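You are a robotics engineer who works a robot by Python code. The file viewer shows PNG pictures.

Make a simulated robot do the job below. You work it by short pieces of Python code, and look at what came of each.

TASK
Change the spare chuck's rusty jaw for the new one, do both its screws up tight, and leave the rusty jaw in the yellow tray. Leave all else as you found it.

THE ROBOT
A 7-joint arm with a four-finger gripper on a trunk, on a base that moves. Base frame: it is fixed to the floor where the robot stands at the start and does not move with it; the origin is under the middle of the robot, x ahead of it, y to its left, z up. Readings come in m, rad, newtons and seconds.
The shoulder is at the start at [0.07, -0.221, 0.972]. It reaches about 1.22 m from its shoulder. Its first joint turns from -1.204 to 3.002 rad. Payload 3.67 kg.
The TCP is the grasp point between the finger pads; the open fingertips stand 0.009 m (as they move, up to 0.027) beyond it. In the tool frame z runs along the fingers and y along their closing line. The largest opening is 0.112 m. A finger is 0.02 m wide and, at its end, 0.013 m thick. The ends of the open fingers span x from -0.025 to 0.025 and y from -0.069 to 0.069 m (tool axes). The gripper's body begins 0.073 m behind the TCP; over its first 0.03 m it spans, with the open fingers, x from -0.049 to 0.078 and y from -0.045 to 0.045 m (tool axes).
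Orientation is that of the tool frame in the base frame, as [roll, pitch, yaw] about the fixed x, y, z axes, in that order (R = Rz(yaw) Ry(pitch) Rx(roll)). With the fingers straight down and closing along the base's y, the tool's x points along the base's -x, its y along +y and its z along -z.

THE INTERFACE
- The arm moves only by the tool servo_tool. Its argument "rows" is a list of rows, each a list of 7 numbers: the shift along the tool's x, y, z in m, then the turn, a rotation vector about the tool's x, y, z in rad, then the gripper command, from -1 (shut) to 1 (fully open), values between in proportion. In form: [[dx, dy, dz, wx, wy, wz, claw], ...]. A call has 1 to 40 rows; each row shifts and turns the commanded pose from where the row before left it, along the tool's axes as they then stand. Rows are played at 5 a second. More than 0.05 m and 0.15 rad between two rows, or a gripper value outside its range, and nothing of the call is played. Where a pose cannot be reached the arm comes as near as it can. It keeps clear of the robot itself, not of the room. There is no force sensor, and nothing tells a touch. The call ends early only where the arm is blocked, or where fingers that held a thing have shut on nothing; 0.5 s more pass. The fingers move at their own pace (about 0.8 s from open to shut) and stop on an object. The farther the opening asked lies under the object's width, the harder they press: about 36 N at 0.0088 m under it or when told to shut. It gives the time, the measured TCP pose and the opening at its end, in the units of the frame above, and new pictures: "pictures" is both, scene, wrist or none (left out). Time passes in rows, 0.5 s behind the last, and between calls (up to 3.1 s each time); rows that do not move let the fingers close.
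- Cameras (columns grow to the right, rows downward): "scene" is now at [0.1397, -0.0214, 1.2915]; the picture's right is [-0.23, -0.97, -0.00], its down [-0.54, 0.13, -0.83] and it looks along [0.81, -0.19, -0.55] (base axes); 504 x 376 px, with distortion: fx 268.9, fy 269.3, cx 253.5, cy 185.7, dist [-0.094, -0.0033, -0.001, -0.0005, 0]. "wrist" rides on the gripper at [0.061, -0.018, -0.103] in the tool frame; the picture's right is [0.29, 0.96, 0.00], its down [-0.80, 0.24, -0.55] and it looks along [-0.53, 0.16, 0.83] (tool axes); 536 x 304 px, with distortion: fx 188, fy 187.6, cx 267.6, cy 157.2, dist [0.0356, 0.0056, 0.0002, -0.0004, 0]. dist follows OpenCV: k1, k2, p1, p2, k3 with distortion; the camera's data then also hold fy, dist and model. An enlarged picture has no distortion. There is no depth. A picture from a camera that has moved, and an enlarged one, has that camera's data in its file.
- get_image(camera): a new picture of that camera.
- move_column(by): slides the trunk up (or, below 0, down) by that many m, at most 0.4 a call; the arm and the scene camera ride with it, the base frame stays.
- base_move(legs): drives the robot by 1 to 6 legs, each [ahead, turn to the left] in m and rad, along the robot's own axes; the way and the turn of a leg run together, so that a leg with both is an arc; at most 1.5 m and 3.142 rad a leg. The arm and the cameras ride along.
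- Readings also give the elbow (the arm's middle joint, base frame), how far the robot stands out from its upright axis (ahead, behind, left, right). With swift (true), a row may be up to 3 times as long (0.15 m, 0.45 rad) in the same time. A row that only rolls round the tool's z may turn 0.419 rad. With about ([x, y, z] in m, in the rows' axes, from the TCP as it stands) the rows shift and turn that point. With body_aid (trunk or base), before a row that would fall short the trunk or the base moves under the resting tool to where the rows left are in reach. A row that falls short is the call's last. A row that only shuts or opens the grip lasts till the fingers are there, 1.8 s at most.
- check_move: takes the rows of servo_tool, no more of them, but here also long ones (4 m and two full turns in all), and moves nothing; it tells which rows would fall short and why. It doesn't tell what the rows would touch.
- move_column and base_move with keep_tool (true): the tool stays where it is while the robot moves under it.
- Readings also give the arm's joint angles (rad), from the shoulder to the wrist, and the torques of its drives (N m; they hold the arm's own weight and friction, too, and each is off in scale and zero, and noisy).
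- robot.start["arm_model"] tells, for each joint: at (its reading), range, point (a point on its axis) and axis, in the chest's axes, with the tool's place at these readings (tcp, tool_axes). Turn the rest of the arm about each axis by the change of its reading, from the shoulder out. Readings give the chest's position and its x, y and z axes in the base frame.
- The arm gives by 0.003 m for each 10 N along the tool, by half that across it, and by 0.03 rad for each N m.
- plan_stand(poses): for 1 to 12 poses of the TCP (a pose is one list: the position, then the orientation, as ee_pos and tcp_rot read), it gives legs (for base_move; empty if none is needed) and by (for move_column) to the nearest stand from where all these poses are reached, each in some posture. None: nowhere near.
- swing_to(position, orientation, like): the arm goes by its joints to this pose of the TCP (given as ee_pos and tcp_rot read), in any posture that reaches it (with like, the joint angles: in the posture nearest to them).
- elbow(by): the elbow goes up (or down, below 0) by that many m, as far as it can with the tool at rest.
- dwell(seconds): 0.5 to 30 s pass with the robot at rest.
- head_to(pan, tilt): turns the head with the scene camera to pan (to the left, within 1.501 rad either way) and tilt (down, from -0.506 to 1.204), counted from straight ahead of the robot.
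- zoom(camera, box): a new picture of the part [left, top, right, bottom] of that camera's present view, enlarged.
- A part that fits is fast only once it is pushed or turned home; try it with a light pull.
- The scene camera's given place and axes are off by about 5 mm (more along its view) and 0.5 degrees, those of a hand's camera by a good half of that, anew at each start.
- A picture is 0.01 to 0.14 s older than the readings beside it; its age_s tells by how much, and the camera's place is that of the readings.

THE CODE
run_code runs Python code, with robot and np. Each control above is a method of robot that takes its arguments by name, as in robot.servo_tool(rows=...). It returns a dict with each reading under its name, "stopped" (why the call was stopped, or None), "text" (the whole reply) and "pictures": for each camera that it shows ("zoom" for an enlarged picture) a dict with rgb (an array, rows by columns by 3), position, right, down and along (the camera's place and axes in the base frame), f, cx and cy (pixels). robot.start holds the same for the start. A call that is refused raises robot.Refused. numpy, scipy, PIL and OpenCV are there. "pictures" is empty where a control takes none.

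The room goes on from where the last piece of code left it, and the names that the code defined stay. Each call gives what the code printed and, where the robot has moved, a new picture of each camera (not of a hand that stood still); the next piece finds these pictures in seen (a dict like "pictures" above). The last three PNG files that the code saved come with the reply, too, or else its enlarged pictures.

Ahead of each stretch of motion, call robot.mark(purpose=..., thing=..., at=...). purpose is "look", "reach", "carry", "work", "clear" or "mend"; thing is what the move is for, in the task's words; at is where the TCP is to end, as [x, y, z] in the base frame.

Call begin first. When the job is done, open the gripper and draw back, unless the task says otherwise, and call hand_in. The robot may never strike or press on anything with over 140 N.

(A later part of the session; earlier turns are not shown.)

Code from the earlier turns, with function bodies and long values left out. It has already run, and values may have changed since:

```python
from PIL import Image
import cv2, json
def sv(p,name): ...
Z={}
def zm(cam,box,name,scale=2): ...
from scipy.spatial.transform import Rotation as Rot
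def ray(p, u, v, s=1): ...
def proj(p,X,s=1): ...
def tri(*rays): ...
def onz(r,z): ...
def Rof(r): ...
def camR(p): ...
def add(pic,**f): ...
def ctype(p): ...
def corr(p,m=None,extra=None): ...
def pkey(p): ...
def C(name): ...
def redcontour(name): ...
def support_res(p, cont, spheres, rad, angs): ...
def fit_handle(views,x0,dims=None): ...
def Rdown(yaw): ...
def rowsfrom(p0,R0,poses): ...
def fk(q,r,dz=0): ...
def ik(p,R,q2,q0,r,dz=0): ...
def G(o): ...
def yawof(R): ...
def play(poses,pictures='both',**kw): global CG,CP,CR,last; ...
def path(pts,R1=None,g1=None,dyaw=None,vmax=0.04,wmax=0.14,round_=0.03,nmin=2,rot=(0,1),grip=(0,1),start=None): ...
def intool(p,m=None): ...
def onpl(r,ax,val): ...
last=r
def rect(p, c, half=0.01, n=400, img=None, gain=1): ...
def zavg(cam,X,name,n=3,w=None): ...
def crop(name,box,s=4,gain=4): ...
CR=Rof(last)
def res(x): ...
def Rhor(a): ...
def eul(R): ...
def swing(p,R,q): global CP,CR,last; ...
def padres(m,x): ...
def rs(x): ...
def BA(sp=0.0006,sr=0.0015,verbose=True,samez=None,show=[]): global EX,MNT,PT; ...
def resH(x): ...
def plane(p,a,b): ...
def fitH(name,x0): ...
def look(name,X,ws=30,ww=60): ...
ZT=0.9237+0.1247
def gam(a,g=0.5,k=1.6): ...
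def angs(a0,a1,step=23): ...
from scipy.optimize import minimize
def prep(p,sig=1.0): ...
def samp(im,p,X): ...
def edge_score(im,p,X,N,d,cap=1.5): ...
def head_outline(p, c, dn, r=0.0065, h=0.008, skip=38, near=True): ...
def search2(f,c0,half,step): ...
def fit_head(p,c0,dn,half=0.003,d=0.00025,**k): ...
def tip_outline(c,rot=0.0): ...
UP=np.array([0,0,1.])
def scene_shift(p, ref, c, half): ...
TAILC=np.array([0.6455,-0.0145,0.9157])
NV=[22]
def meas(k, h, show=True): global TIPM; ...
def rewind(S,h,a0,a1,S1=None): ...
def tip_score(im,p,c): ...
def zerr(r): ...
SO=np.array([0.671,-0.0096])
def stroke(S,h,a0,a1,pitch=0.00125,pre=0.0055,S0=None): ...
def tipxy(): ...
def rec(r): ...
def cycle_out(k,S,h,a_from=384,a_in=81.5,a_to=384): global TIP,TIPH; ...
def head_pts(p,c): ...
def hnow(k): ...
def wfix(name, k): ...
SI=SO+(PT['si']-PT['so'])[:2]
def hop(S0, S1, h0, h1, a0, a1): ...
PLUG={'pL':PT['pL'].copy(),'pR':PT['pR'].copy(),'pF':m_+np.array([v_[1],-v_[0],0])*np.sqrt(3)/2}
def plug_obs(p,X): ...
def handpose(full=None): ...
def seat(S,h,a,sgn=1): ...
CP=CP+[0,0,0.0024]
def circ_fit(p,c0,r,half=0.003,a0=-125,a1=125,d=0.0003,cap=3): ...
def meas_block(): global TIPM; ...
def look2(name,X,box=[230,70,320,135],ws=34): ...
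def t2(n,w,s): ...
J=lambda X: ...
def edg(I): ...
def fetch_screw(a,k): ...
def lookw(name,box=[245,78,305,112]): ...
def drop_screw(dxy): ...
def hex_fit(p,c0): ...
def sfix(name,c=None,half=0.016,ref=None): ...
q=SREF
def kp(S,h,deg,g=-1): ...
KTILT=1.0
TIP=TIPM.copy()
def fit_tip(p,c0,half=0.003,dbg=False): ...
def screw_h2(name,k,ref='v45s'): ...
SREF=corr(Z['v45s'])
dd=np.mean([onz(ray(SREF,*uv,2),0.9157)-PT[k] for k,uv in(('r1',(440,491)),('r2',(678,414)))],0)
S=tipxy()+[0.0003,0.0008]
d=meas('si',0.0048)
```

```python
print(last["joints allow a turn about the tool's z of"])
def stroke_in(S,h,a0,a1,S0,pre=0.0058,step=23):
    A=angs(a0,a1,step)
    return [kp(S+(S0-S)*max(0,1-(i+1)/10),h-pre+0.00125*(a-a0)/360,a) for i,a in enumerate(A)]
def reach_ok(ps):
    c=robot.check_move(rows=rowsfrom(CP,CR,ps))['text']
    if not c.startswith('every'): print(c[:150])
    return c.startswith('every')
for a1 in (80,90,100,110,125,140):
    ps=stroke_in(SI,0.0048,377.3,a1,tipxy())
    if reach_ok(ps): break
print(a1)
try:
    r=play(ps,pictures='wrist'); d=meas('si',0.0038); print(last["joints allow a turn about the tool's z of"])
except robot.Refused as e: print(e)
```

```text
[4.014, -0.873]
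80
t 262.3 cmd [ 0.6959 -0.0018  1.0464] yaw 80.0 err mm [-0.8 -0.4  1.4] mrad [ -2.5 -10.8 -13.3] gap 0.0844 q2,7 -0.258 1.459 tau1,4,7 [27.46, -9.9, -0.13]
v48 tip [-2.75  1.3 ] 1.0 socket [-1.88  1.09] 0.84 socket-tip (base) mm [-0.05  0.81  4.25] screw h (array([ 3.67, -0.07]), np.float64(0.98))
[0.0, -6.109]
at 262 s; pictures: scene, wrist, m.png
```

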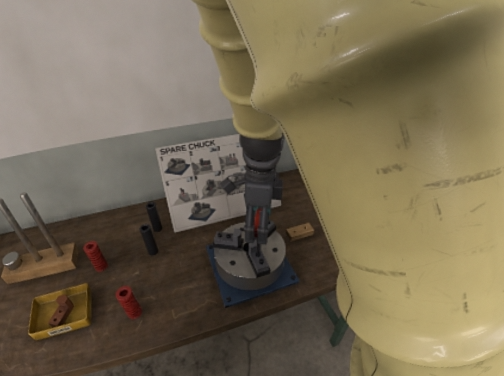

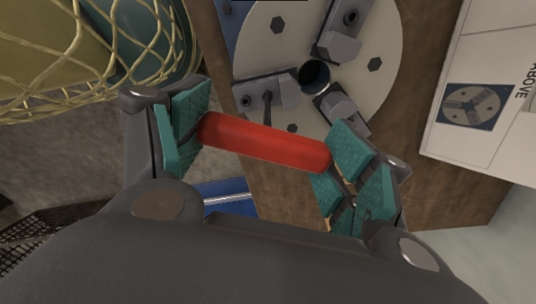

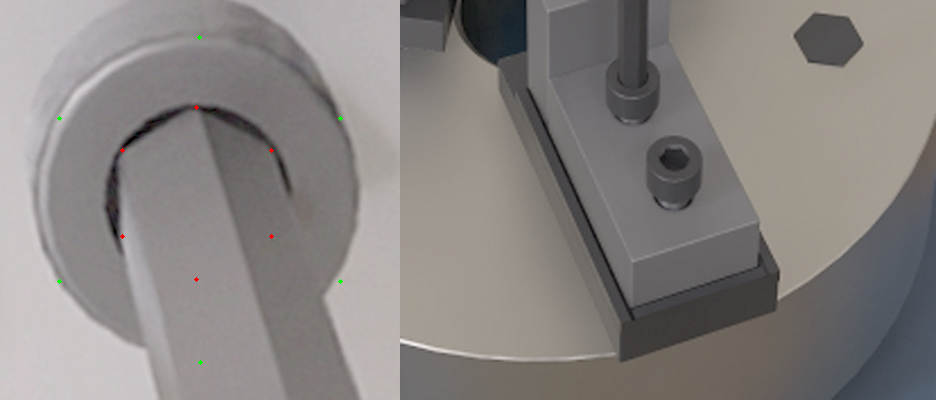

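```python
def rewind2(S,h,a0,a1,S1):
    s_=np.sign(a1-a0); ps=[kp(S,h-0.002,a0+0.7*s_),kp(S,h+0.002,a0+s_),kp(S,h+0.005,a0+s_)]; A=angs(a0+s_,a1)
    ps+=[kp(S+(S1-S)*(i+1)/len(A),h+(0.005 if i<len(A)-3 else 0.0045-0.0009*(i-len(A)+3)),a) for i,a in enumerate(A)]
    return ps+[kp(S1,h+0.0013,a1)]
OFFH=np.array([-0.0005,-0.0003])
def cycle_in(k,S,h,a_from=80,a_in=382.3,a_to=80,stroke_=True):
    global TIP,OFFH
    r=play(rewind2(tipxy(),h,a_from,a_in,S+OFFH),pictures='wrist')
    if r['stopped']: return
    return finish_in(k,S,h,a_in,a_to,stroke_)
def finish_in(k,S,h,a_in=382.3,a_to=80,stroke_=True):
    global TIP,OFFH
    d=meas(k,h)
    if np.linalg.norm(d[:2])>0.0022 or np.linalg.norm(TIPM-TIP)>0.0015: print('large offset'); return
    S1=tipxy()+d[:2]*0.85; OFFH=0.3*OFFH+0.7*(S1-S)
    if not seat(S1,h,a_in,-1): meas(k,h); print('not seated'); return
    if not stroke_: meas(k,h); return True
    ps=stroke_in(S,h,a_in-5,a_to,tipxy())
    if not reach_ok(ps): return
    r=play(ps,pictures='wrist'); meas(k,h-0.001); return not r['stopped']
h=0.00375
for i in range(3):
    if not cycle_in('si',SI,h): break
    h1=hnow('si')+0.0001; print('sank',h-h1); bad=h-h1<0.0007; h=h1
    if bad: break
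```

```text
t 266.5 cmd [ 0.6953 -0.0021  1.0535] yaw 22.3 err mm [-1.   2.6  0.1] mrad [ 2.4 -0.6 -5.1] gap 0.0844 q2,7 0.813 -2.171 tau1,4,7 [27.77, -7.01, -0.08]
v49 tip [-1.76  0.93] 0.74 socket [-2.42  2.41] 0.88 socket-tip (base) mm [-0.05 -1.6  -1.22] screw h (array([ 3.64, -0.13]), np.float64(0.98))
t 268.2 cmd [ 0.6952 -0.0035  1.047 ] yaw 17.3 err mm [0.9 2.4 1.4] mrad [ 4.2 -0.2 -1.7] gap 0.0844 q2,7 0.801 -2.094 tau1,4,7 [26.12, -5.7, -0.16]
z err 1.1 plug depth 2.6
t 271.6 cmd [ 0.6959 -0.0018  1.0453] yaw 80.0 err mm [0.1 1.7 1.6] mrad [  2.6 -10.7  -9.3] gap 0.0844 q2,7 -0.23 1.482 tau1,4,7 [28.11, -7.17, -0.18]
v50 tip [-4.65  0.86] 1.0 socket [-3.67  0.6 ] 0.83 socket-tip (base) mm [-0.07  0.91  4.47] screw h (array([ 2.61, -0.01]), np.float64(0.97))
sank 0.0010400000000000001
t 275.8 cmd [ 0.6953 -0.0031  1.0524] yaw 22.3 err mm [-0.5  2.3 -0.1] mrad [ 2.4 -0.6 -5.1] gap 0.0844 q2,7 0.822 -2.164 tau1,4,7 [26.67, -6.7, -0.27]
v51 tip [-3.68  0.61] 1.0 socket [-2.43  1.91] 0.85 socket-tip (base) mm [ 1.66 -0.71 -1.62] screw h (array([ 2.63, -0.06]), np.float64(0.97))
large offset
at 276 s; pictures: scene, wrist, m.png
```

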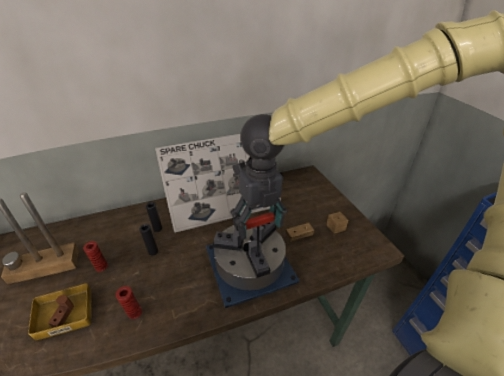

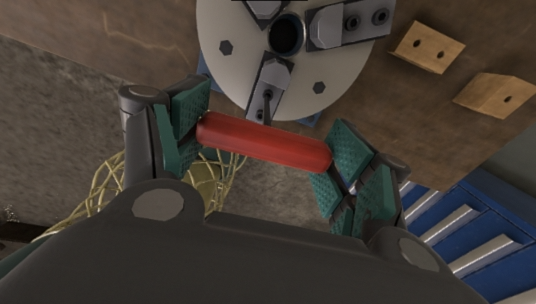

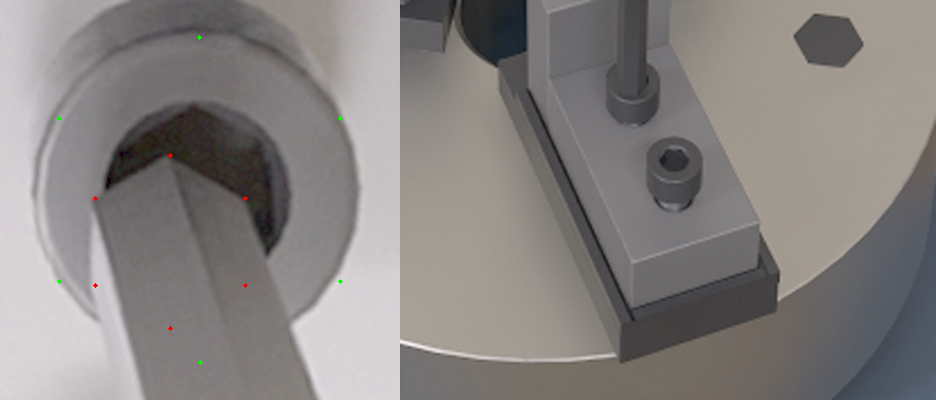

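```python
CP=CP+[0,0.0015,0]
def finish_in(k,S,h,a_in=382.3,a_to=80,stroke_=True):
    global TIP,OFFH
    d=meas(k,h)
    if np.linalg.norm(d[:2])>0.0025 or np.linalg.norm(TIPM[:2])>0.005: print('large offset'); return
    S1=tipxy()+d[:2]*0.85; OFFH=0.4*OFFH+0.6*(S1+(CR@(TIPM-TIP))[:2]*0.6-S)
    if not seat(S1,h,a_in,-1): meas(k,h); print('not seated'); return
    if not stroke_: meas(k,h); return True
    ps=stroke_in(S,h,a_in-5,a_to,tipxy())
    if not reach_ok(ps): return
    r=play(ps,pictures='wrist'); meas(k,h-0.001); return not r['stopped']
def stroke_in(S,h,a0,a1,S0,pre=0.0055,step=23):
    A=angs(a0,a1,step)
    return [kp(S+(S0-S)*max(0,1-(i+1)/4),h-pre+0.00125*(a-a0)/360,a) for i,a in enumerate(A)]
OFFH=np.array([-0.0003,-0.0003])
if finish_in('si',SI,h):
    h1=hnow('si')+0.0001; print('sank',h-h1); h=h1
    if cycle_in('si',SI,h): h1=hnow('si')+0.0001; print('sank',h-h1); h=h1
```

```text
v52 tip [-3.68  0.61] 1.0 socket [-2.43  1.91] 0.85 socket-tip (base) mm [ 1.66 -0.7  -1.62] screw h (array([ 2.63, -0.06]), np.float64(0.97))
t 277.5 cmd [ 0.6967 -0.0022  1.0459] yaw 17.3 err mm [ 0.3 -0.2  6.3] mrad [ 3.9  0.7 -2.8] gap 0.0844 q2,7 0.812 -2.093 tau1,4,7 [20.3, -4.88, -0.3]
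z err 6.4 plug depth -1.8
v53 tip [-3.75  0.55] 1.0 socket [-2.6   1.47] 0.87 socket-tip (base) mm [ 1.38 -0.51 -1.18] screw h (array([ 2.62, -0.1 ]), np.float64(0.97))
not seated
at 277 s; pictures: scene, wrist, m.png
```

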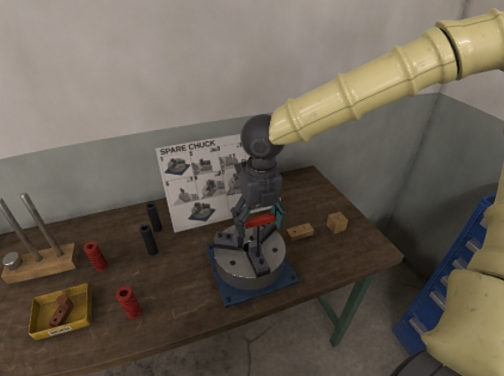

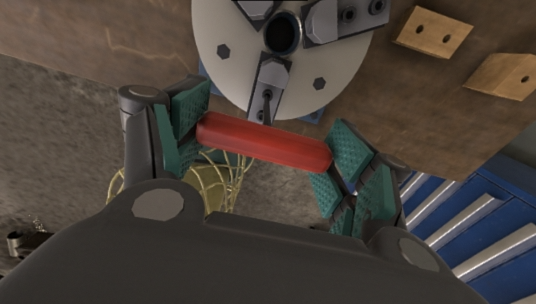

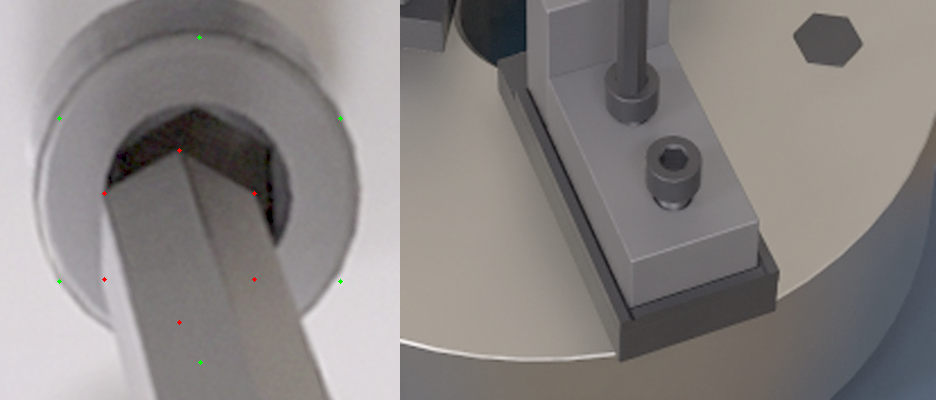

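```python
S0=tipxy(); S1=S0+[0.0016,-0.0002]
def seat(S,h,a,sgn=1,pre=[]):
    ps=pre+[kp(S,h+0.0018,a),kp(S,h+0.0008,a),kp(S,h-0.0008,a),kp(S,h-0.0026,a+0.3*sgn),kp(S,h-0.004,a+1.2*sgn),kp(S,h-0.0047,a+2.8*sgn),kp(S,h-0.0048,a+5*sgn)]
    r=play(ps,pictures='wrist'); e=zerr(r); hp=handpose(r['pictures']['wrist']); print('z err',round(e*1e3,1),'plug depth',None if hp is None else round((ZT+h-hp[0][2])*1e3,1)); return e<0.003
ok=seat(S1,h,379,-1,pre=[kp(S0,h-0.001,377.5),kp(S0,h+0.0016,378.5)]); d=meas('si',h)
```

```text
t 279.7 cmd [ 0.6983 -0.0023  1.0463] yaw 14.0 err mm [0.  1.1 0.2] mrad [2.  0.  0.8] gap 0.0844 q2,7 0.81 -2.032 tau1,4,7 [26.18, -8.18, -0.17]
z err 0.7 plug depth 2.9
v54 tip [-4.75  0.84] 0.98 socket [-3.97  0.52] 0.9 socket-tip (base) mm [0.63 0.42 4.11] screw h (array([ 2.72, -0.09]), np.float64(0.98))
at 280 s; pictures: scene, wrist, m.png
```

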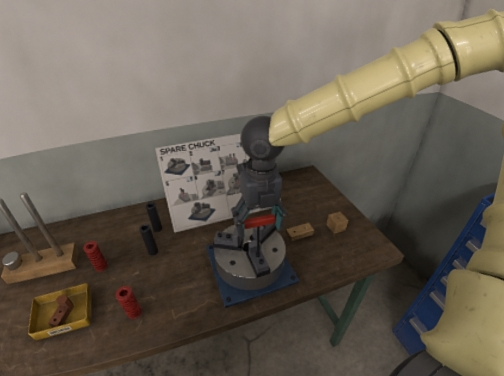

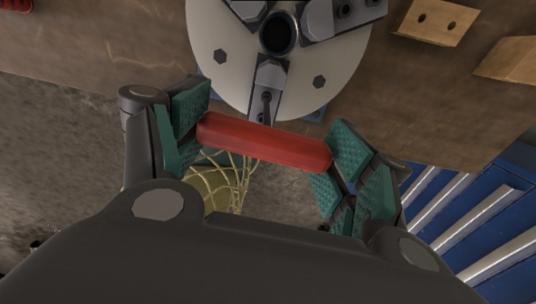

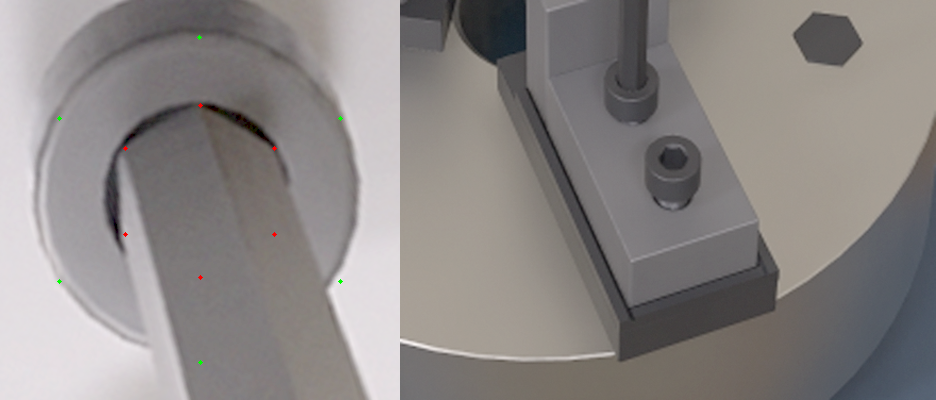

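```python
TIP=np.array([-0.0012,0.0006,0.1247])
def rewind2(S,h,a0,a1,S1):
    s_=np.sign(a1-a0); ps=[kp(S,h-0.002,a0+0.7*s_),kp(S,h+0.002,a0+s_),kp(S,h+0.005,a0+s_)]; A=angs(a0+s_,a1)
    ps+=[kp(S+(S1-S)*(i+1)/len(A),h+(0.005 if i<len(A)-3 else 0.0042-0.0009*(i-len(A)+3)),a) for i,a in enumerate(A)]
    return ps
def stroke_in(S,h,a0,a1,S0,pre=0.005,step=23):
    A=np.r_[a0-3,a0-9,angs(a0-9,a1,step)]
    return [kp(S+(S0-S)*max(0,1-(i+1)/4),h-pre+0.00125*(a-a0)/360,a) for i,a in enumerate(A)]
ps=stroke_in(SI,h,374,80,tipxy())
if reach_ok(ps):
    r=play(ps,pictures='wrist'); meas('si',h-0.001); h1=hnow('si')+0.0001; print('sank',h-h1); h=h1
    def upd():
        global TIP
        TIP=np.array([0.5*(TIP[0]+TIPM[0]+0.0009),0.5*(TIP[1]+TIPM[1]-0.00025),0.1247])
    upd(); OFFH=np.array([0.0,-0.0005])
    if cycle_in('si',SI,h): h1=hnow('si')+0.0001; print('sank',h-h1); h=h1
```

```text
t 283.2 cmd [ 0.6959 -0.0018  1.0451] yaw 80.0 err mm [-0.2  1.9  0.2] mrad [ 2.5 -2.9  2.7] gap 0.0844 q2,7 -0.218 1.51 tau1,4,7 [28.79, -8.22, -0.22]
v55 tip [-2.6   0.38] 1.0 socket [-1.79  0.16] 0.82 socket-tip (base) mm [-0.08  0.78  4.18] screw h (array([ 1.66, -0.  ]), np.float64(0.97))
sank 0.0009499999999999997
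t 287.1 cmd [ 0.6958 -0.0022  1.0526] yaw 22.3 err mm [ 0.8 -0.7 -0.3] mrad [ 3.1 -0.8 -6.2] gap 0.0844 q2,7 0.824 -2.161 tau1,4,7 [26.57, -6.86, -0.12]
v56 tip [-1.72  0.17] 0.72 socket [-1.4  -0.78] 0.9 socket-tip (base) mm [-0.02  1.02 -2.51] screw h (array([ 1.75, -0.06]), np.float64(0.97))
t 288.8 cmd [ 0.6958 -0.0014  1.0454] yaw 17.3 err mm [-0.2 -0.1 -1.1] mrad [-4.5 -1.3 -2. ] gap 0.0844 q2,7 0.798 -2.073 tau1,4,7 [25.13, -5.32, -0.2]
z err -0.3 plug depth 3.1
t 292.6 cmd [ 0.6959 -0.0018  1.0441] yaw 80.0 err mm [-0.5  1.7  1.6] mrad [ 4.4 -3.3 -8.3] gap 0.0844 q2,7 -0.201 1.534 tau1,4,7 [27.14, -7.81, -0.2]
v57 tip [-3.    0.25] 1.0 socket [-2.13 -0.02] 0.85 socket-tip (base) mm [-0.12  0.84  4.09] screw h (array([ 0.67, -0.01]), np.float64(0.97))
sank 0.00099
at 293 s; pictures: scene, wrist, m.png
```

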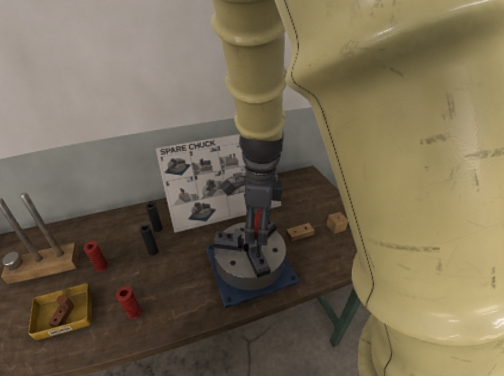

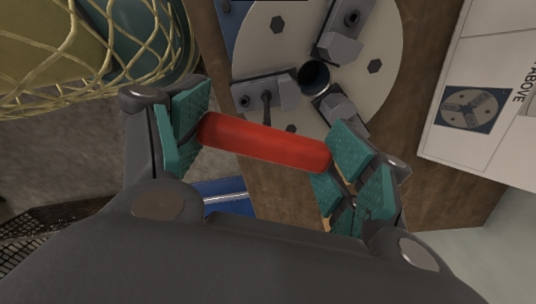

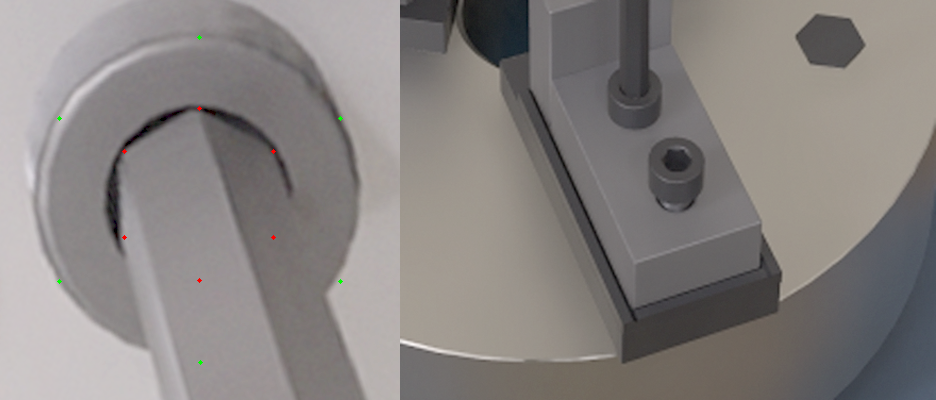

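```python
upd(); HI=0.0007; h=0.0048; OFFH=np.array([0,0.0002])
ps=hop(tipxy(),SO+OFFH,HI,h,80,388.5)[:-1]
if reach_ok(ps):
    robot.mark(purpose='work',thing='outer screw of the new jaw',at=[SO[0],SO[1],ZT])
    r=play(ps,pictures='wrist'); d=meas('so',h)
    p=intool(Z['v%dw'%NV[0]])
```

```text
t 297.4 cmd [ 0.6709 -0.0094  1.0557] yaw 28.5 err mm [-0.8  0.3 -1.1] mrad [-0.9  3.9 -4.4] gap 0.0844 q2,7 0.857 -2.225 tau1,4,7 [25.72, -6.95, -0.12]
v58 tip [-2.05 -0.07] 1.0 socket [-0.59  0.74] 0.9 socket-tip (base) mm [ 1.69 -0.01 -1.48] screw h (array([ 4.61, -0.01]), np.float64(0.98))
at 297 s; pictures: scene, wrist, m.png
```

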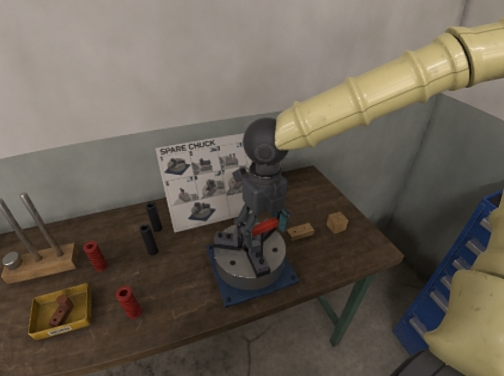

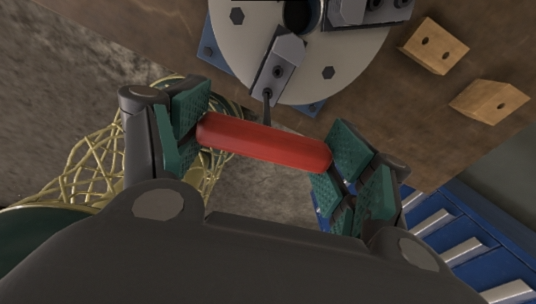

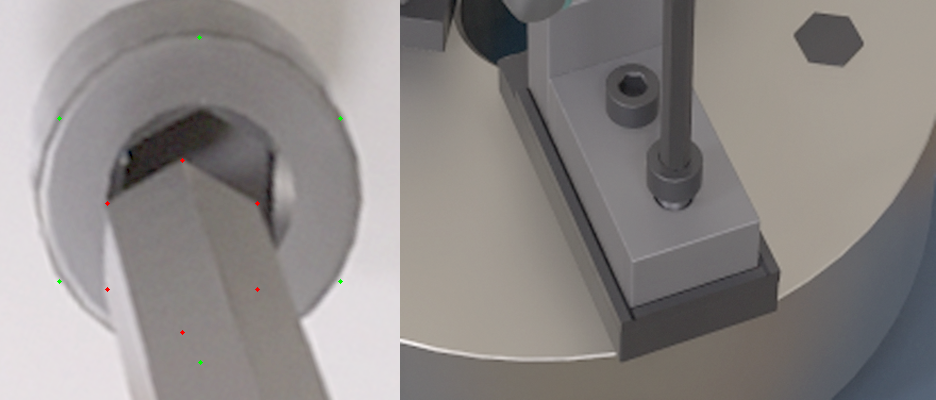

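```python
def seat(S,h,a,sgn=1,pre=[]):
    ps=pre+[kp(S,h+0.0026,a),kp(S,h+0.0013,a),kp(S,h-0.0005,a),kp(S,h-0.0024,a+0.3*sgn),kp(S,h-0.0038,a+1.2*sgn),kp(S,h-0.0045,a+2.8*sgn),kp(S,h-0.0046,a+5*sgn)]
    r=play(ps,pictures='wrist'); e=zerr(r); hp=handpose(r['pictures']['wrist']); print('z err',round(e*1e3,1),'plug depth',None if hp is None else round((ZT+h-hp[0][2])*1e3,1)); return e<0.0025
if finish_in('so',SO,h,a_in=388):
    h1=hnow('so')+0.0001; print('sank',h-h1); bad=h-h1<0.0007; h=h1
    for i in range(3):
        if bad: break
        upd()
        if not cycle_in('so',SO,h): break
        h1=hnow('so')+0.0001; print('sank',h-h1); bad=h-h1<0.0007; h=h1
```

```text
v59 tip [-2.05 -0.07] 1.0 socket [-0.59  0.75] 0.9 socket-tip (base) mm [ 1.69 -0.02 -1.48] screw h (array([ 4.61, -0.01]), np.float64(0.98))
t 299.2 cmd [ 0.6724 -0.0094  1.0486] yaw 23.0 err mm [-0.7  0.  -0.2] mrad [-2.7  4.1 -1.4] gap 0.0844 q2,7 0.846 -2.129 tau1,4,7 [23.59, -5.29, -0.18]
z err 0.6 plug depth 2.9
t 303.2 cmd [ 0.671  -0.0097  1.0472] yaw 80.0 err mm [-1.   0.4  0.7] mrad [ 4.2 -6.  -7.3] gap 0.0844 q2,7 -0.175 1.567 tau1,4,7 [24.49, -7.94, -0.03]
v60 tip [-3.46  0.09] 1.0 socket [-2.67 -0.21] 0.85 socket-tip (base) mm [-0.18  0.76  4.08] screw h (array([3.69, 0.13]), np.float64(0.97))
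sank 0.0010099999999999996
t 307.3 cmd [ 0.6716 -0.0094  1.0546] yaw 22.3 err mm [ 0.6 -0.4 -1. ] mrad [ 0.4 -2.9 -8.2] gap 0.0844 q2,7 0.857 -2.105 tau1,4,7 [25.67, -6.2, -0.15]
v61 tip [-1.99 -0.38] 0.95 socket [-3.12  0.17] 0.91 socket-tip (base) mm [-0.82 -0.92 -1.81] screw h (array([3.62, 0.02]), np.float64(0.98))
t 309.0 cmd [ 0.671  -0.0102  1.0476] yaw 17.3 err mm [ 0.7  0.3 -0.1] mrad [ 4.   2.4 -1.9] gap 0.0844 q2,7 0.846 -2.026 tau1,4,7 [23.51, -4.52, -0.17]
z err -0.1 plug depth 3.1
t 312.8 cmd [ 0.671  -0.0097  1.0462] yaw 80.0 err mm [0.1 0.7 0.7] mrad [  4.2  -9.6 -10.4] gap 0.0844 q2,7 -0.152 1.604 tau1,4,7 [25.69, -7.94, -0.22]
v62 tip [-4.29 -0.08] 1.0 socket [-3.39 -0.39] 0.85 socket-tip (base) mm [-0.2   0.84  4.59] screw h (array([2.63, 0.15]), np.float64(0.97))
sank 0.0010600000000000002
t 317.0 cmd [ 0.6712 -0.0097  1.0536] yaw 22.3 err mm [ 0.1  0.2 -1.2] mrad [ 2.4 -0.9 -7.2] gap 0.0844 q2,7 0.871 -2.093 tau1,4,7 [25.85, -6.91, -0.1]
v63 tip [-2.6 -0.7] 0.97 socket [-3.75 -0.69] 0.89 socket-tip (base) mm [-1.04 -0.43 -1.19] screw h (array([2.69, 0.01]), np.float64(0.98))
t 318.8 cmd [ 0.6703 -0.0101  1.0466] yaw 17.3 err mm [ 0.9 -0.  -0.6] mrad [ 1.5 -2.4  1.1] gap 0.0844 q2,7 0.857 -2.007 tau1,4,7 [23.3, -4.18, -0.25]
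z err 0.1 plug depth 3.4
t 322.6 cmd [ 0.671  -0.0097  1.0451] yaw 80.0 err mm [-0.4 -0.1 -0.1] mrad [10.4 -3.2 -7.3] gap 0.0844 q2,7 -0.105 1.665 tau1,4,7 [24.27, -8.56, -0.23]
v64 tip [-4.88 -0.12] 1.0 socket [-3.86 -0.5 ] 0.84 socket-tip (base) mm [-0.24  0.91  5.  ] screw h (array([1.54, 0.17]), np.float64(0.96))
sank 0.0010899999999999996
t 326.7 cmd [ 0.6706 -0.0097  1.0525] yaw 22.3 err mm [-0.1  0.2 -1.7] mrad [ 2.2 -1.  -6.2] gap 0.0844 q2,7 0.878 -2.082 tau1,4,7 [25.84, -6.07, -0.15]
v65 tip [-3.98 -0.42] 0.98 socket [-3.36 -0.57] 0.89 socket-tip (base) mm [ 0.54  0.38 -0.75] screw h (array([1.56, 0.05]), np.float64(0.97))
t 328.6 cmd [ 0.6711 -0.0094  1.0455] yaw 17.3 err mm [-0.5  0.9  0.4] mrad [ 1.4 -2.5  1. ] gap 0.0844 q2,7 0.866 -1.997 tau1,4,7 [24.33, -5.51, -0.25]
z err 0.5 plug depth 3.5
t 332.5 cmd [ 0.671  -0.0097  1.0441] yaw 80.0 err mm [-0.6  1.3  0.9] mrad [ 4.9 -5.3 -5.4] gap 0.0844 q2,7 -0.084 1.71 tau1,4,7 [24.07, -7.67, -0.33]
v66 tip [-5.32 -0.2 ] 1.0 socket [-4.5  -0.57] 0.84 socket-tip (base) mm [-0.28  0.74  4.06] screw h (array([0.55, 0.1 ]), np.float64(0.96))
sank 0.00099
at 332 s; pictures: scene, wrist, m.png
```

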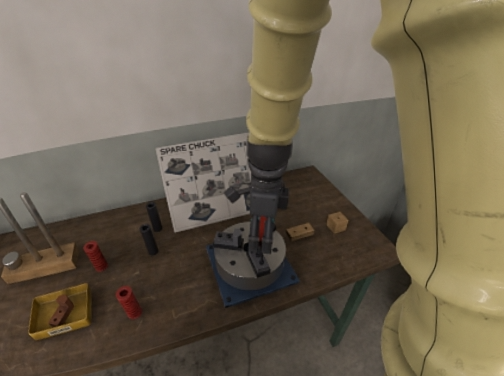

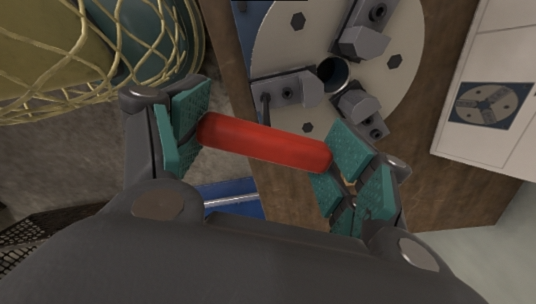

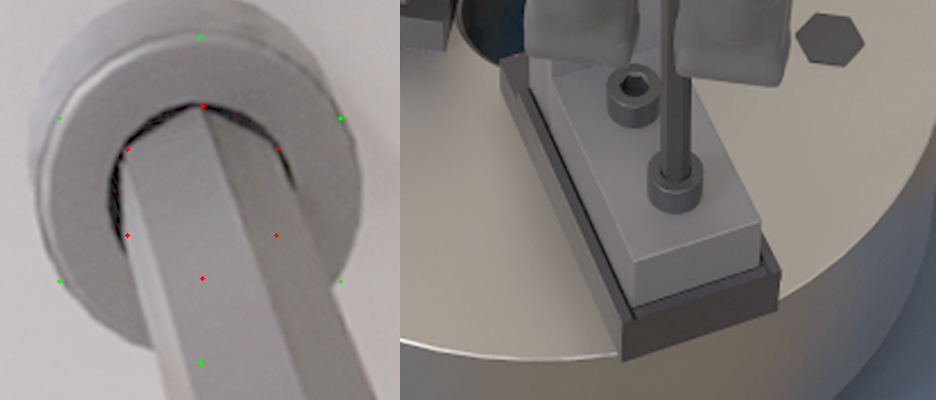

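```python
OLD=C('v17s')
def fix_old(name):
    p=corr(Z[name]); ds=[]
    for c,half in((PLUG['pR'],0.012),(np.array([0.6475,-0.017,0.885])-[0.006,0,0],0.0095),(np.array([0.6465,0.003,0.885])-[0.002,0,0],0.008)):
        A=rect(OLD,c,half,int(half*1e4)).astype(np.float32).mean(2); B=rect(p,c,half+0.004,int(half*1e4)+40).astype(np.float32).mean(2)
        if not ds:
            j,i=cv2.minMaxLoc(cv2.matchTemplate(B,A,cv2.TM_CCOEFF_NORMED))[3]; p['position']=p['position']-np.array([20-i,20-j,0])*0.0002
        try: ds.append(scene_shift(p,OLD,c,half)[0])
        except Exception: ds.append(ds[0])
    p['position']=p['position']-(ds[0]+ds[2])/2; return p
def h_abs(name,k,ref,kref):
    p=fix_old(name);q=fix_old(ref); c=PT[kref]
    v=q['position']-c; a0=np.arctan2(v[1],v[0]); O=[]
    for a in a0+np.radians(np.arange(-55,56,4)):
        n=np.array([np.cos(a),np.sin(a),0]); O+=[n*r for r in np.arange(0.0045,0.0065,0.0003)]+[n*0.0065-UP*z for z in np.arange(0,0.005,0.0004)]
    O=np.array(O); T=samp(prep(q,0.8),q,c+O).mean(1); T-=T.mean(); im=prep(p,0.8); hs=np.arange(-1,6,0.02)
    sc=[np.corrcoef(samp(im,p,PT[k]+O+UP*h/1e3).mean(1),T)[0,1] for h in hs]; return round(hs[np.argmax(sc)],2),round(max(sc),2)
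for n in(18,19,21,23,25,27,29,31,33,60,62,64,66): print(n,h_abs('v%ds'%n,'so','v20s','so'),h_abs('v%ds'%n,'si','v20s','si'))
```

```text
18 (np.float64(-0.1), np.float64(0.98)) (np.float64(-0.02), np.float64(0.99))
19 (np.float64(-0.02), np.float64(0.99)) (np.float64(0.0), np.float64(1.0))
21 (np.float64(0.18), np.float64(0.99)) (np.float64(0.1), np.float64(1.0))
23 (np.float64(4.84), np.float64(0.52)) (np.float64(4.36), np.float64(0.59))
25 (np.float64(5.22), np.float64(0.51)) (np.float64(4.74), np.float64(0.48))
27 (np.float64(2.32), np.float64(0.99)) (np.float64(0.18), np.float64(0.99))
29 (np.float64(3.34), np.float64(0.97)) (np.float64(0.26), np.float64(0.99))
31 (np.float64(5.98), np.float64(0.48)) (np.float64(4.3), np.float64(0.5))
33 (np.float64(5.06), np.float64(0.94)) (np.float64(-0.02), np.float64(0.93))
60 (np.float64(5.98), np.float64(0.45)) (np.float64(5.4), np.float64(0.4))
62 (np.float64(5.98), np.float64(0.39)) (np.float64(5.32), np.float64(0.43))
64 (np.float64(5.14), np.float64(0.43)) (np.float64(5.62), np.float64(0.38))
66 (np.float64(5.18), np.float64(0.43)) (np.float64(5.78), np.float64(0.38))
at 332 s; pictures: none, as the robot has not moved
```

```python
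def near_pts(q,c):
    v=q['position']-c; a0=np.arctan2(v[1],v[0]); O=[]
    for a in a0+np.radians(np.arange(-55,56,4)):
        n=np.array([np.cos(a),np.sin(a),0]); O+=[n*r for r in np.arange(0.0045,0.0065,0.0003)]+[n*0.0065-UP*z for z in np.arange(0,0.005,0.0004)]
    return np.array(O)
def heights(name=None):
    if name is None:
        ps=[robot.zoom(camera='scene',box=[208,220,292,283])['pictures']['zoom'] for _ in range(3)]; z=dict(ps[0]); z['rgb']=np.mean([a['rgb'] for a in ps],0); Image.fromarray(cv2.resize(gam(z['rgb'],0.6,1.1),None,fx=2,fy=2,interpolation=cv2.INTER_CUBIC)).save('hs.png')
    else: z=Z[name]
    p=corr(z); q=C('jaw6'); c=(PT['Ai']+PT['Ao'])/2
    A=rect(q,c,0.018,180).astype(np.float32).mean(2); B=rect(p,c,0.026,260).astype(np.float32).mean(2)
    j,i=cv2.minMaxLoc(cv2.matchTemplate(B,A,cv2.TM_CCOEFF_NORMED))[3]; p['position']=p['position']-np.array([40-i,40-j,0])*0.0002
    p['position']=p['position']-scene_shift(p,q,c,0.018)[0]; out={}; im=prep(p,0.8); iq=prep(q,0.8)
    for k in('Ai','Ao','si','so'):
        O=near_pts(q,PT[k]); T=samp(iq,q,PT[k]+O).mean(1); hs=np.arange(-1.5,2.5,0.02)
        sc=[np.corrcoef(samp(im,p,PT[k]+O+UP*h/1e3).mean(1),T)[0,1] for h in hs]; out[k]=(round(float(hs[np.argmax(sc)]),2),round(float(max(sc)),2))
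    for k in('pL','pR'):
        try: out[k]=np.round(scene_shift(p,q,PLUG[k],0.013)[0][:2]*1e3,2)
        except Exception: pass
    return out
print(heights())
```

```text
{'Ai': (-0.04, 1.0), 'Ao': (0.1, 0.99), 'si': (0.74, 0.91), 'so': (-0.34, 0.74), 'pL': array([0.01, 0.11]), 'pR': array([-0.17, -0.12])}
at 332 s; pictures: hs.png
```

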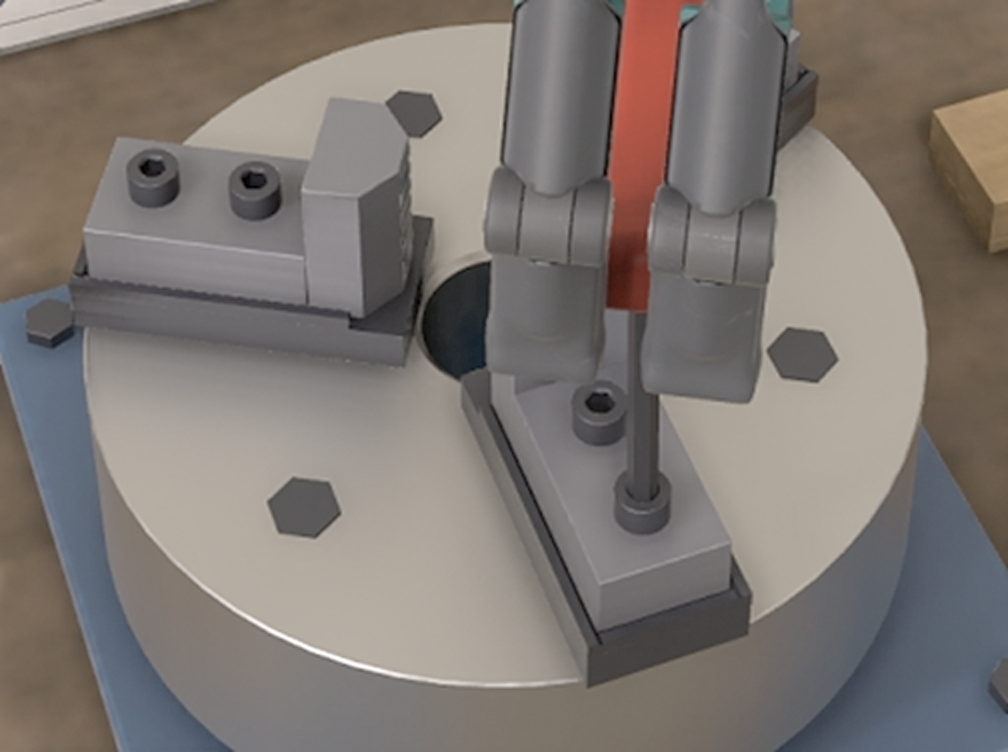

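```python
TIP=np.array([-0.0036,-0.0004,0.1247]); h=0.0006
r=play(rewind2(tipxy(),h+0.0007,80,382.3,SO+[0.0003,0.0]),pictures='wrist'); print(heights()); d=meas('so',h)
if np.linalg.norm(d[:2])<0.0025 and seat(tipxy()+d[:2]*0.85,h,382.3,-1):
    TIP=np.array([-0.002,-0.0003,0.1247])
    r=play(stroke_in(SO,h,377.3,270,tipxy(),pre=0.0055,step=16),pictures='wrist'); meas('so',0.0002); A=270
```

```text
t 336.6 cmd [ 0.6712 -0.0096  1.0522] yaw 22.3 err mm [-1.  -0.4 -2.3] mrad [ 7.5  5.3 -7. ] gap 0.0844 q2,7 0.895 -2.079 tau1,4,7 [24.75, -6.72, -0.15]
{'Ai': (-0.06, 1.0), 'Ao': (0.12, 0.99), 'si': (0.64, 0.87), 'so': (-0.76, 0.74), 'pL': array([0.04, 0.12]), 'pR': array([-0.13,  0.14])}
v67 tip [-4.47 -0.49] 0.84 socket [-3.2   0.12] 0.89 socket-tip (base) mm [ 1.44 -0.07 -1.38] screw h (array([0.48, 0.04]), np.float64(0.96))
t 338.4 cmd [ 0.6724 -0.0097  1.0445] yaw 17.3 err mm [ 0.6 -0.5 -0.9] mrad [2.9 7.3 0.1] gap 0.0844 q2,7 0.885 -1.997 tau1,4,7 [24.36, -6.22, -0.19]
z err -0.1 plug depth 3.7
t 340.9 cmd [ 0.671  -0.0095  1.0431] yaw -90.0 err mm [-0.8  1.   0.9] mrad [ 3.7 -0.9 -1.2] gap 0.0844 q2,7 0.579 -0.332 tau1,4,7 [22.46, -6.44, -0.13]
v68 tip [-1.7   0.08] 0.99 socket [-0.49 -0.43] 0.95 socket-tip (base) mm [ 0.52 -1.14  5.14] screw h (array([0.25, 0.07]), np.float64(0.97))
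at 341 s; pictures: scene, wrist, hs.png, m.png
```

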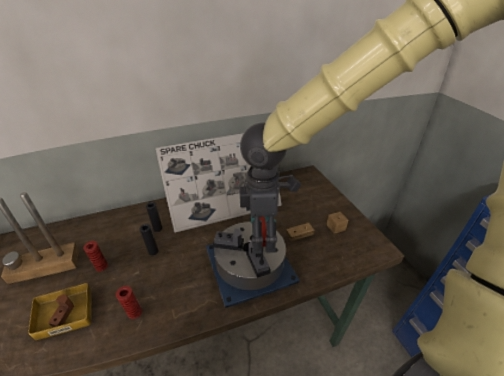

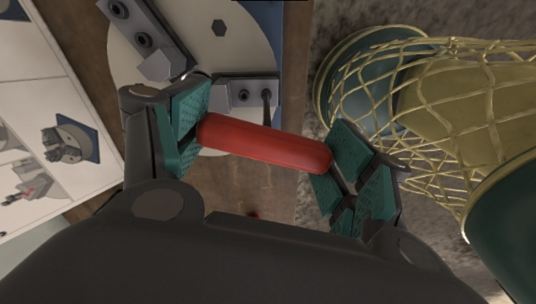

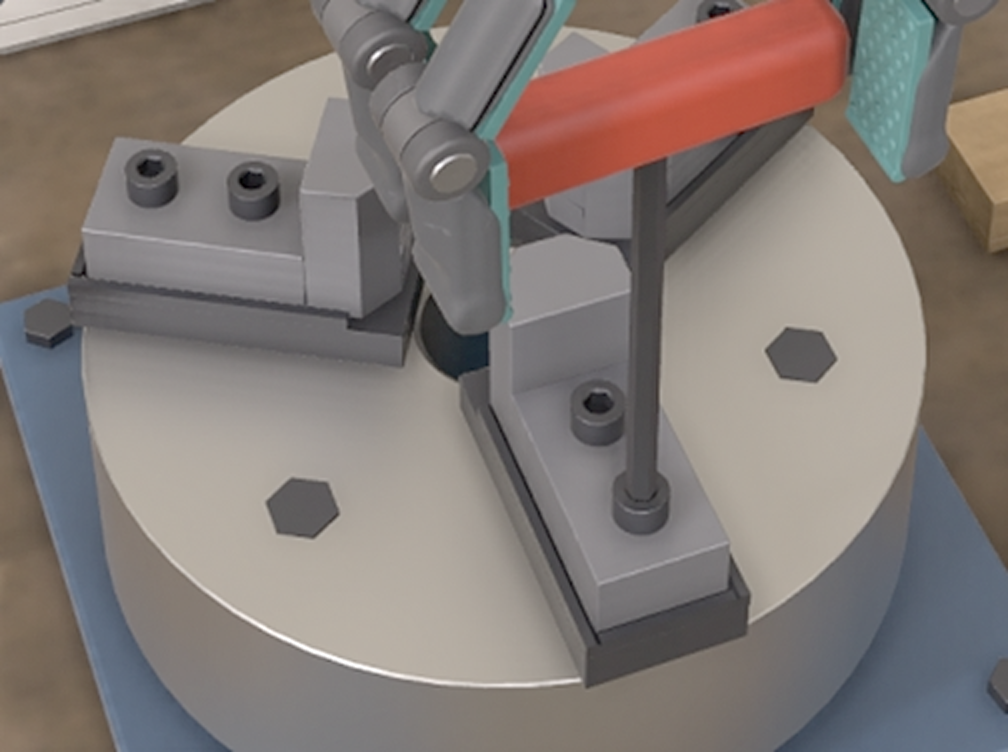

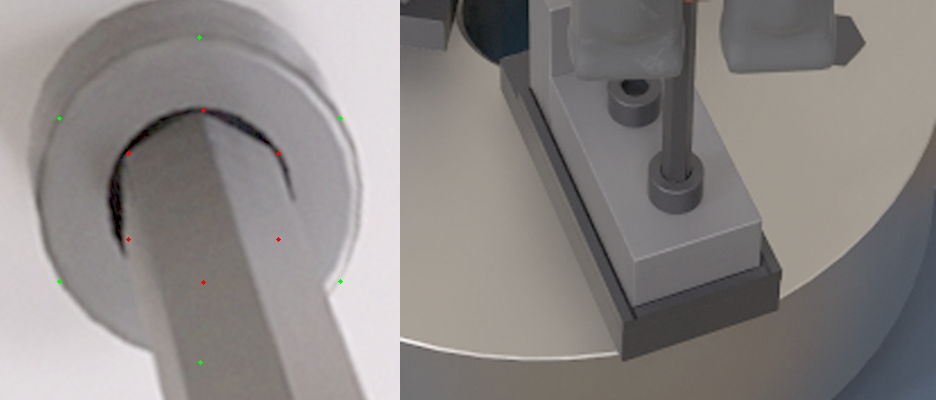

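```python
def twist():
    q=robot.zoom(camera='wrist',box=[170,70,380,200])['pictures']['zoom']; Z['tw']=q; A_=rect(intool(q),np.array([0,0,0.0]),0.04,400).astype(float)
    m=(A_[...,0]>1.75*A_[...,1])&(A_[...,0]>25); cols=np.arange(60,340,4); lo=[np.max(np.nonzero(m[120:300,c])[0]) for c in cols]
    k=np.polyfit(cols,lo,1); return round(np.degrees(k[0]),2),round(np.polyval(k,200)*0.2,1)
def tighten(S,A,step,n,lim,h=0.0):
    for i in range(n):
        r=play([kp(S,h-0.0055,A-step*f) for f in (0.3,0.7,1.0)],pictures=None); A-=step
        lag=np.degrees(Rot.from_matrix(Rof(r)@CR.T).as_rotvec()[2]); tw=twist(); t7=r['joint torques'][6]+0.18
        print('   A',A,'lag',round(lag,2),'tau',round(t7,2),'twist',tw)
        if r['stopped'] or abs(t7)>lim or abs(tw[0]-TW0[0])>2: break
    return A
TW0=twist(); print(TW0)
TIP=np.array([-0.0015,-0.0003,0.1247])
A=tighten(SO,A,14,9,0.3); zm('wrist',[170,70,380,200],'tw')
```

```text
(np.float64(0.19), np.float64(26.0))
t 341.9 cmd [ 0.671  -0.0095  1.0429] yaw -104.0 err mm [-0.7  0.7  1. ] mrad [ 0.3 -1.  -3.9] gap 0.0844 q2,7 0.532 -0.138 tau1,4,7 [22.21, -6.91, -0.14]
   A 256 lag -0.22 tau 0.04 twist (np.float64(0.37), np.float64(25.8))
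t 342.8 cmd [ 0.671  -0.0096  1.0429] yaw -118.0 err mm [ 0.4 -0.9  1.6] mrad [ 4.5 -1.2 -1.5] gap 0.0844 q2,7 0.48 0.04 tau1,4,7 [22.37, -6.06, -0.13]
   A 242 lag -0.09 tau 0.05 twist (np.float64(0.47), np.float64(25.8))
t 343.8 cmd [ 0.6711 -0.0096  1.0429] yaw -132.0 err mm [-0.1 -0.4  1.5] mrad [-0.1 -6.8 -4.1] gap 0.0844 q2,7 0.419 0.22 tau1,4,7 [22.84, -6.85, -0.17]
   A 228 lag -0.24 tau 0.01 twist (np.float64(0.32), np.float64(25.8))
t 344.7 cmd [ 0.6711 -0.0096  1.0429] yaw -146.0 err mm [ 0.8 -0.5  1.5] mrad [1.5 1.6 0.1] gap 0.0844 q2,7 0.365 0.37 tau1,4,7 [23.0, -7.26, -0.3]
   A 214 lag 0.01 tau -0.12 twist (np.float64(0.31), np.float64(25.7))
t 345.8 cmd [ 0.6711 -0.0096  1.0429] yaw -160.0 err mm [ 0.  -0.7  1.4] mrad [ 2.  -5.2 -3.5] gap 0.0844 q2,7 0.312 0.545 tau1,4,7 [22.13, -6.35, -0.13]
   A 200 lag -0.2 tau 0.05 twist (np.float64(0.28), np.float64(25.8))
t 346.9 cmd [ 0.6711 -0.0096  1.0429] yaw -174.0 err mm [-0.4  1.2 -0. ] mrad [ 2.8 -7.3 -8.2] gap 0.0844 q2,7 0.26 0.688 tau1,4,7 [23.03, -7.47, -0.25]
   A 186 lag -0.47 tau -0.07 twist (np.float64(0.39), np.float64(25.6))
t 347.9 cmd [ 0.6711 -0.0096  1.0429] yaw 172.0 err mm [ 0.1  1.4 -0.1] mrad [ 0.9 -1.7 -6. ] gap 0.0844 q2,7 0.223 0.852 tau1,4,7 [21.81, -6.28, -0.19]
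   A 172 lag -0.34 tau -0.01 twist (np.float64(0.45), np.float64(25.6))
t 348.9 cmd [ 0.6711 -0.0096  1.0429] yaw 158.0 err mm [-0.3  1.2 -0.1] mrad [ 3.4 -5.2 -6.7] gap 0.0844 q2,7 0.171 0.988 tau1,4,7 [22.67, -6.88, -0.08]
   A 158 lag -0.38 tau 0.1 twist (np.float64(0.42), np.float64(25.7))
t 349.8 cmd [ 0.671  -0.0096  1.0429] yaw 144.0 err mm [-0.6 -0.3  0.2] mrad [ 2.9  2.2 -0.3] gap 0.0844 q2,7 0.127 1.117 tau1,4,7 [22.42, -7.47, -0.2]
   A 144 lag -0.02 tau -0.02 twist (np.float64(0.27), np.float64(25.6))
at 350 s; pictures: scene, wrist, tw.png
```

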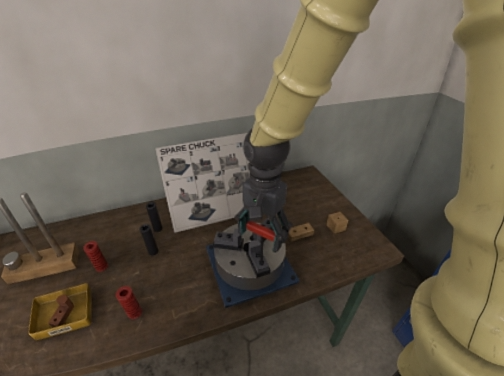

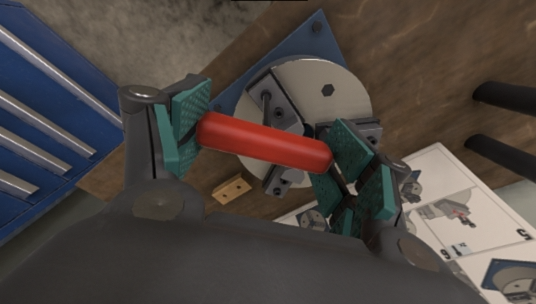

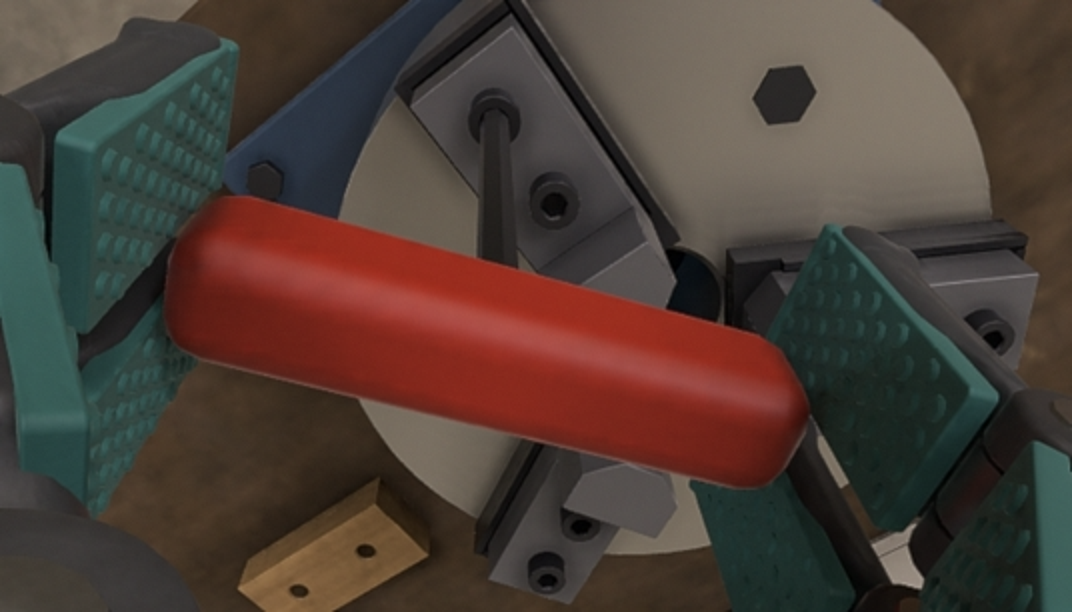

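```python
meas('so',0.0); print(screw_h2('v%ds'%NV[0],'si')); print(heights())
p=sfix('v%ds'%NV[0]); q=fix_old('v21s'); c=np.r_[PT['so'][:2]+[0.006,0],0.9157]
Image.fromarray(np.hstack([gam(rect(a,c,0.026,520),0.6,1.3) for a in(q,p)])).save('r.png')
```

```text
v69 tip [-2.52 -0.06] 1.0 socket [-1.43 -0.52] 0.88 socket-tip (base) mm [-1.09  0.2   5.31] screw h (array([-0.2 ,  0.12]), np.float64(0.96))
(array([ 0.67, -0.05]), np.float64(0.78))
{'Ai': (-0.04, 1.0), 'Ao': (-0.06, 0.99), 'si': (0.76, 0.88), 'so': (-1.36, 0.75), 'pL': array([0.02, 0.1 ]), 'pR': array([-0.32, -0.07])}
at 350 s; pictures: m.png, hs.png, r.png
```

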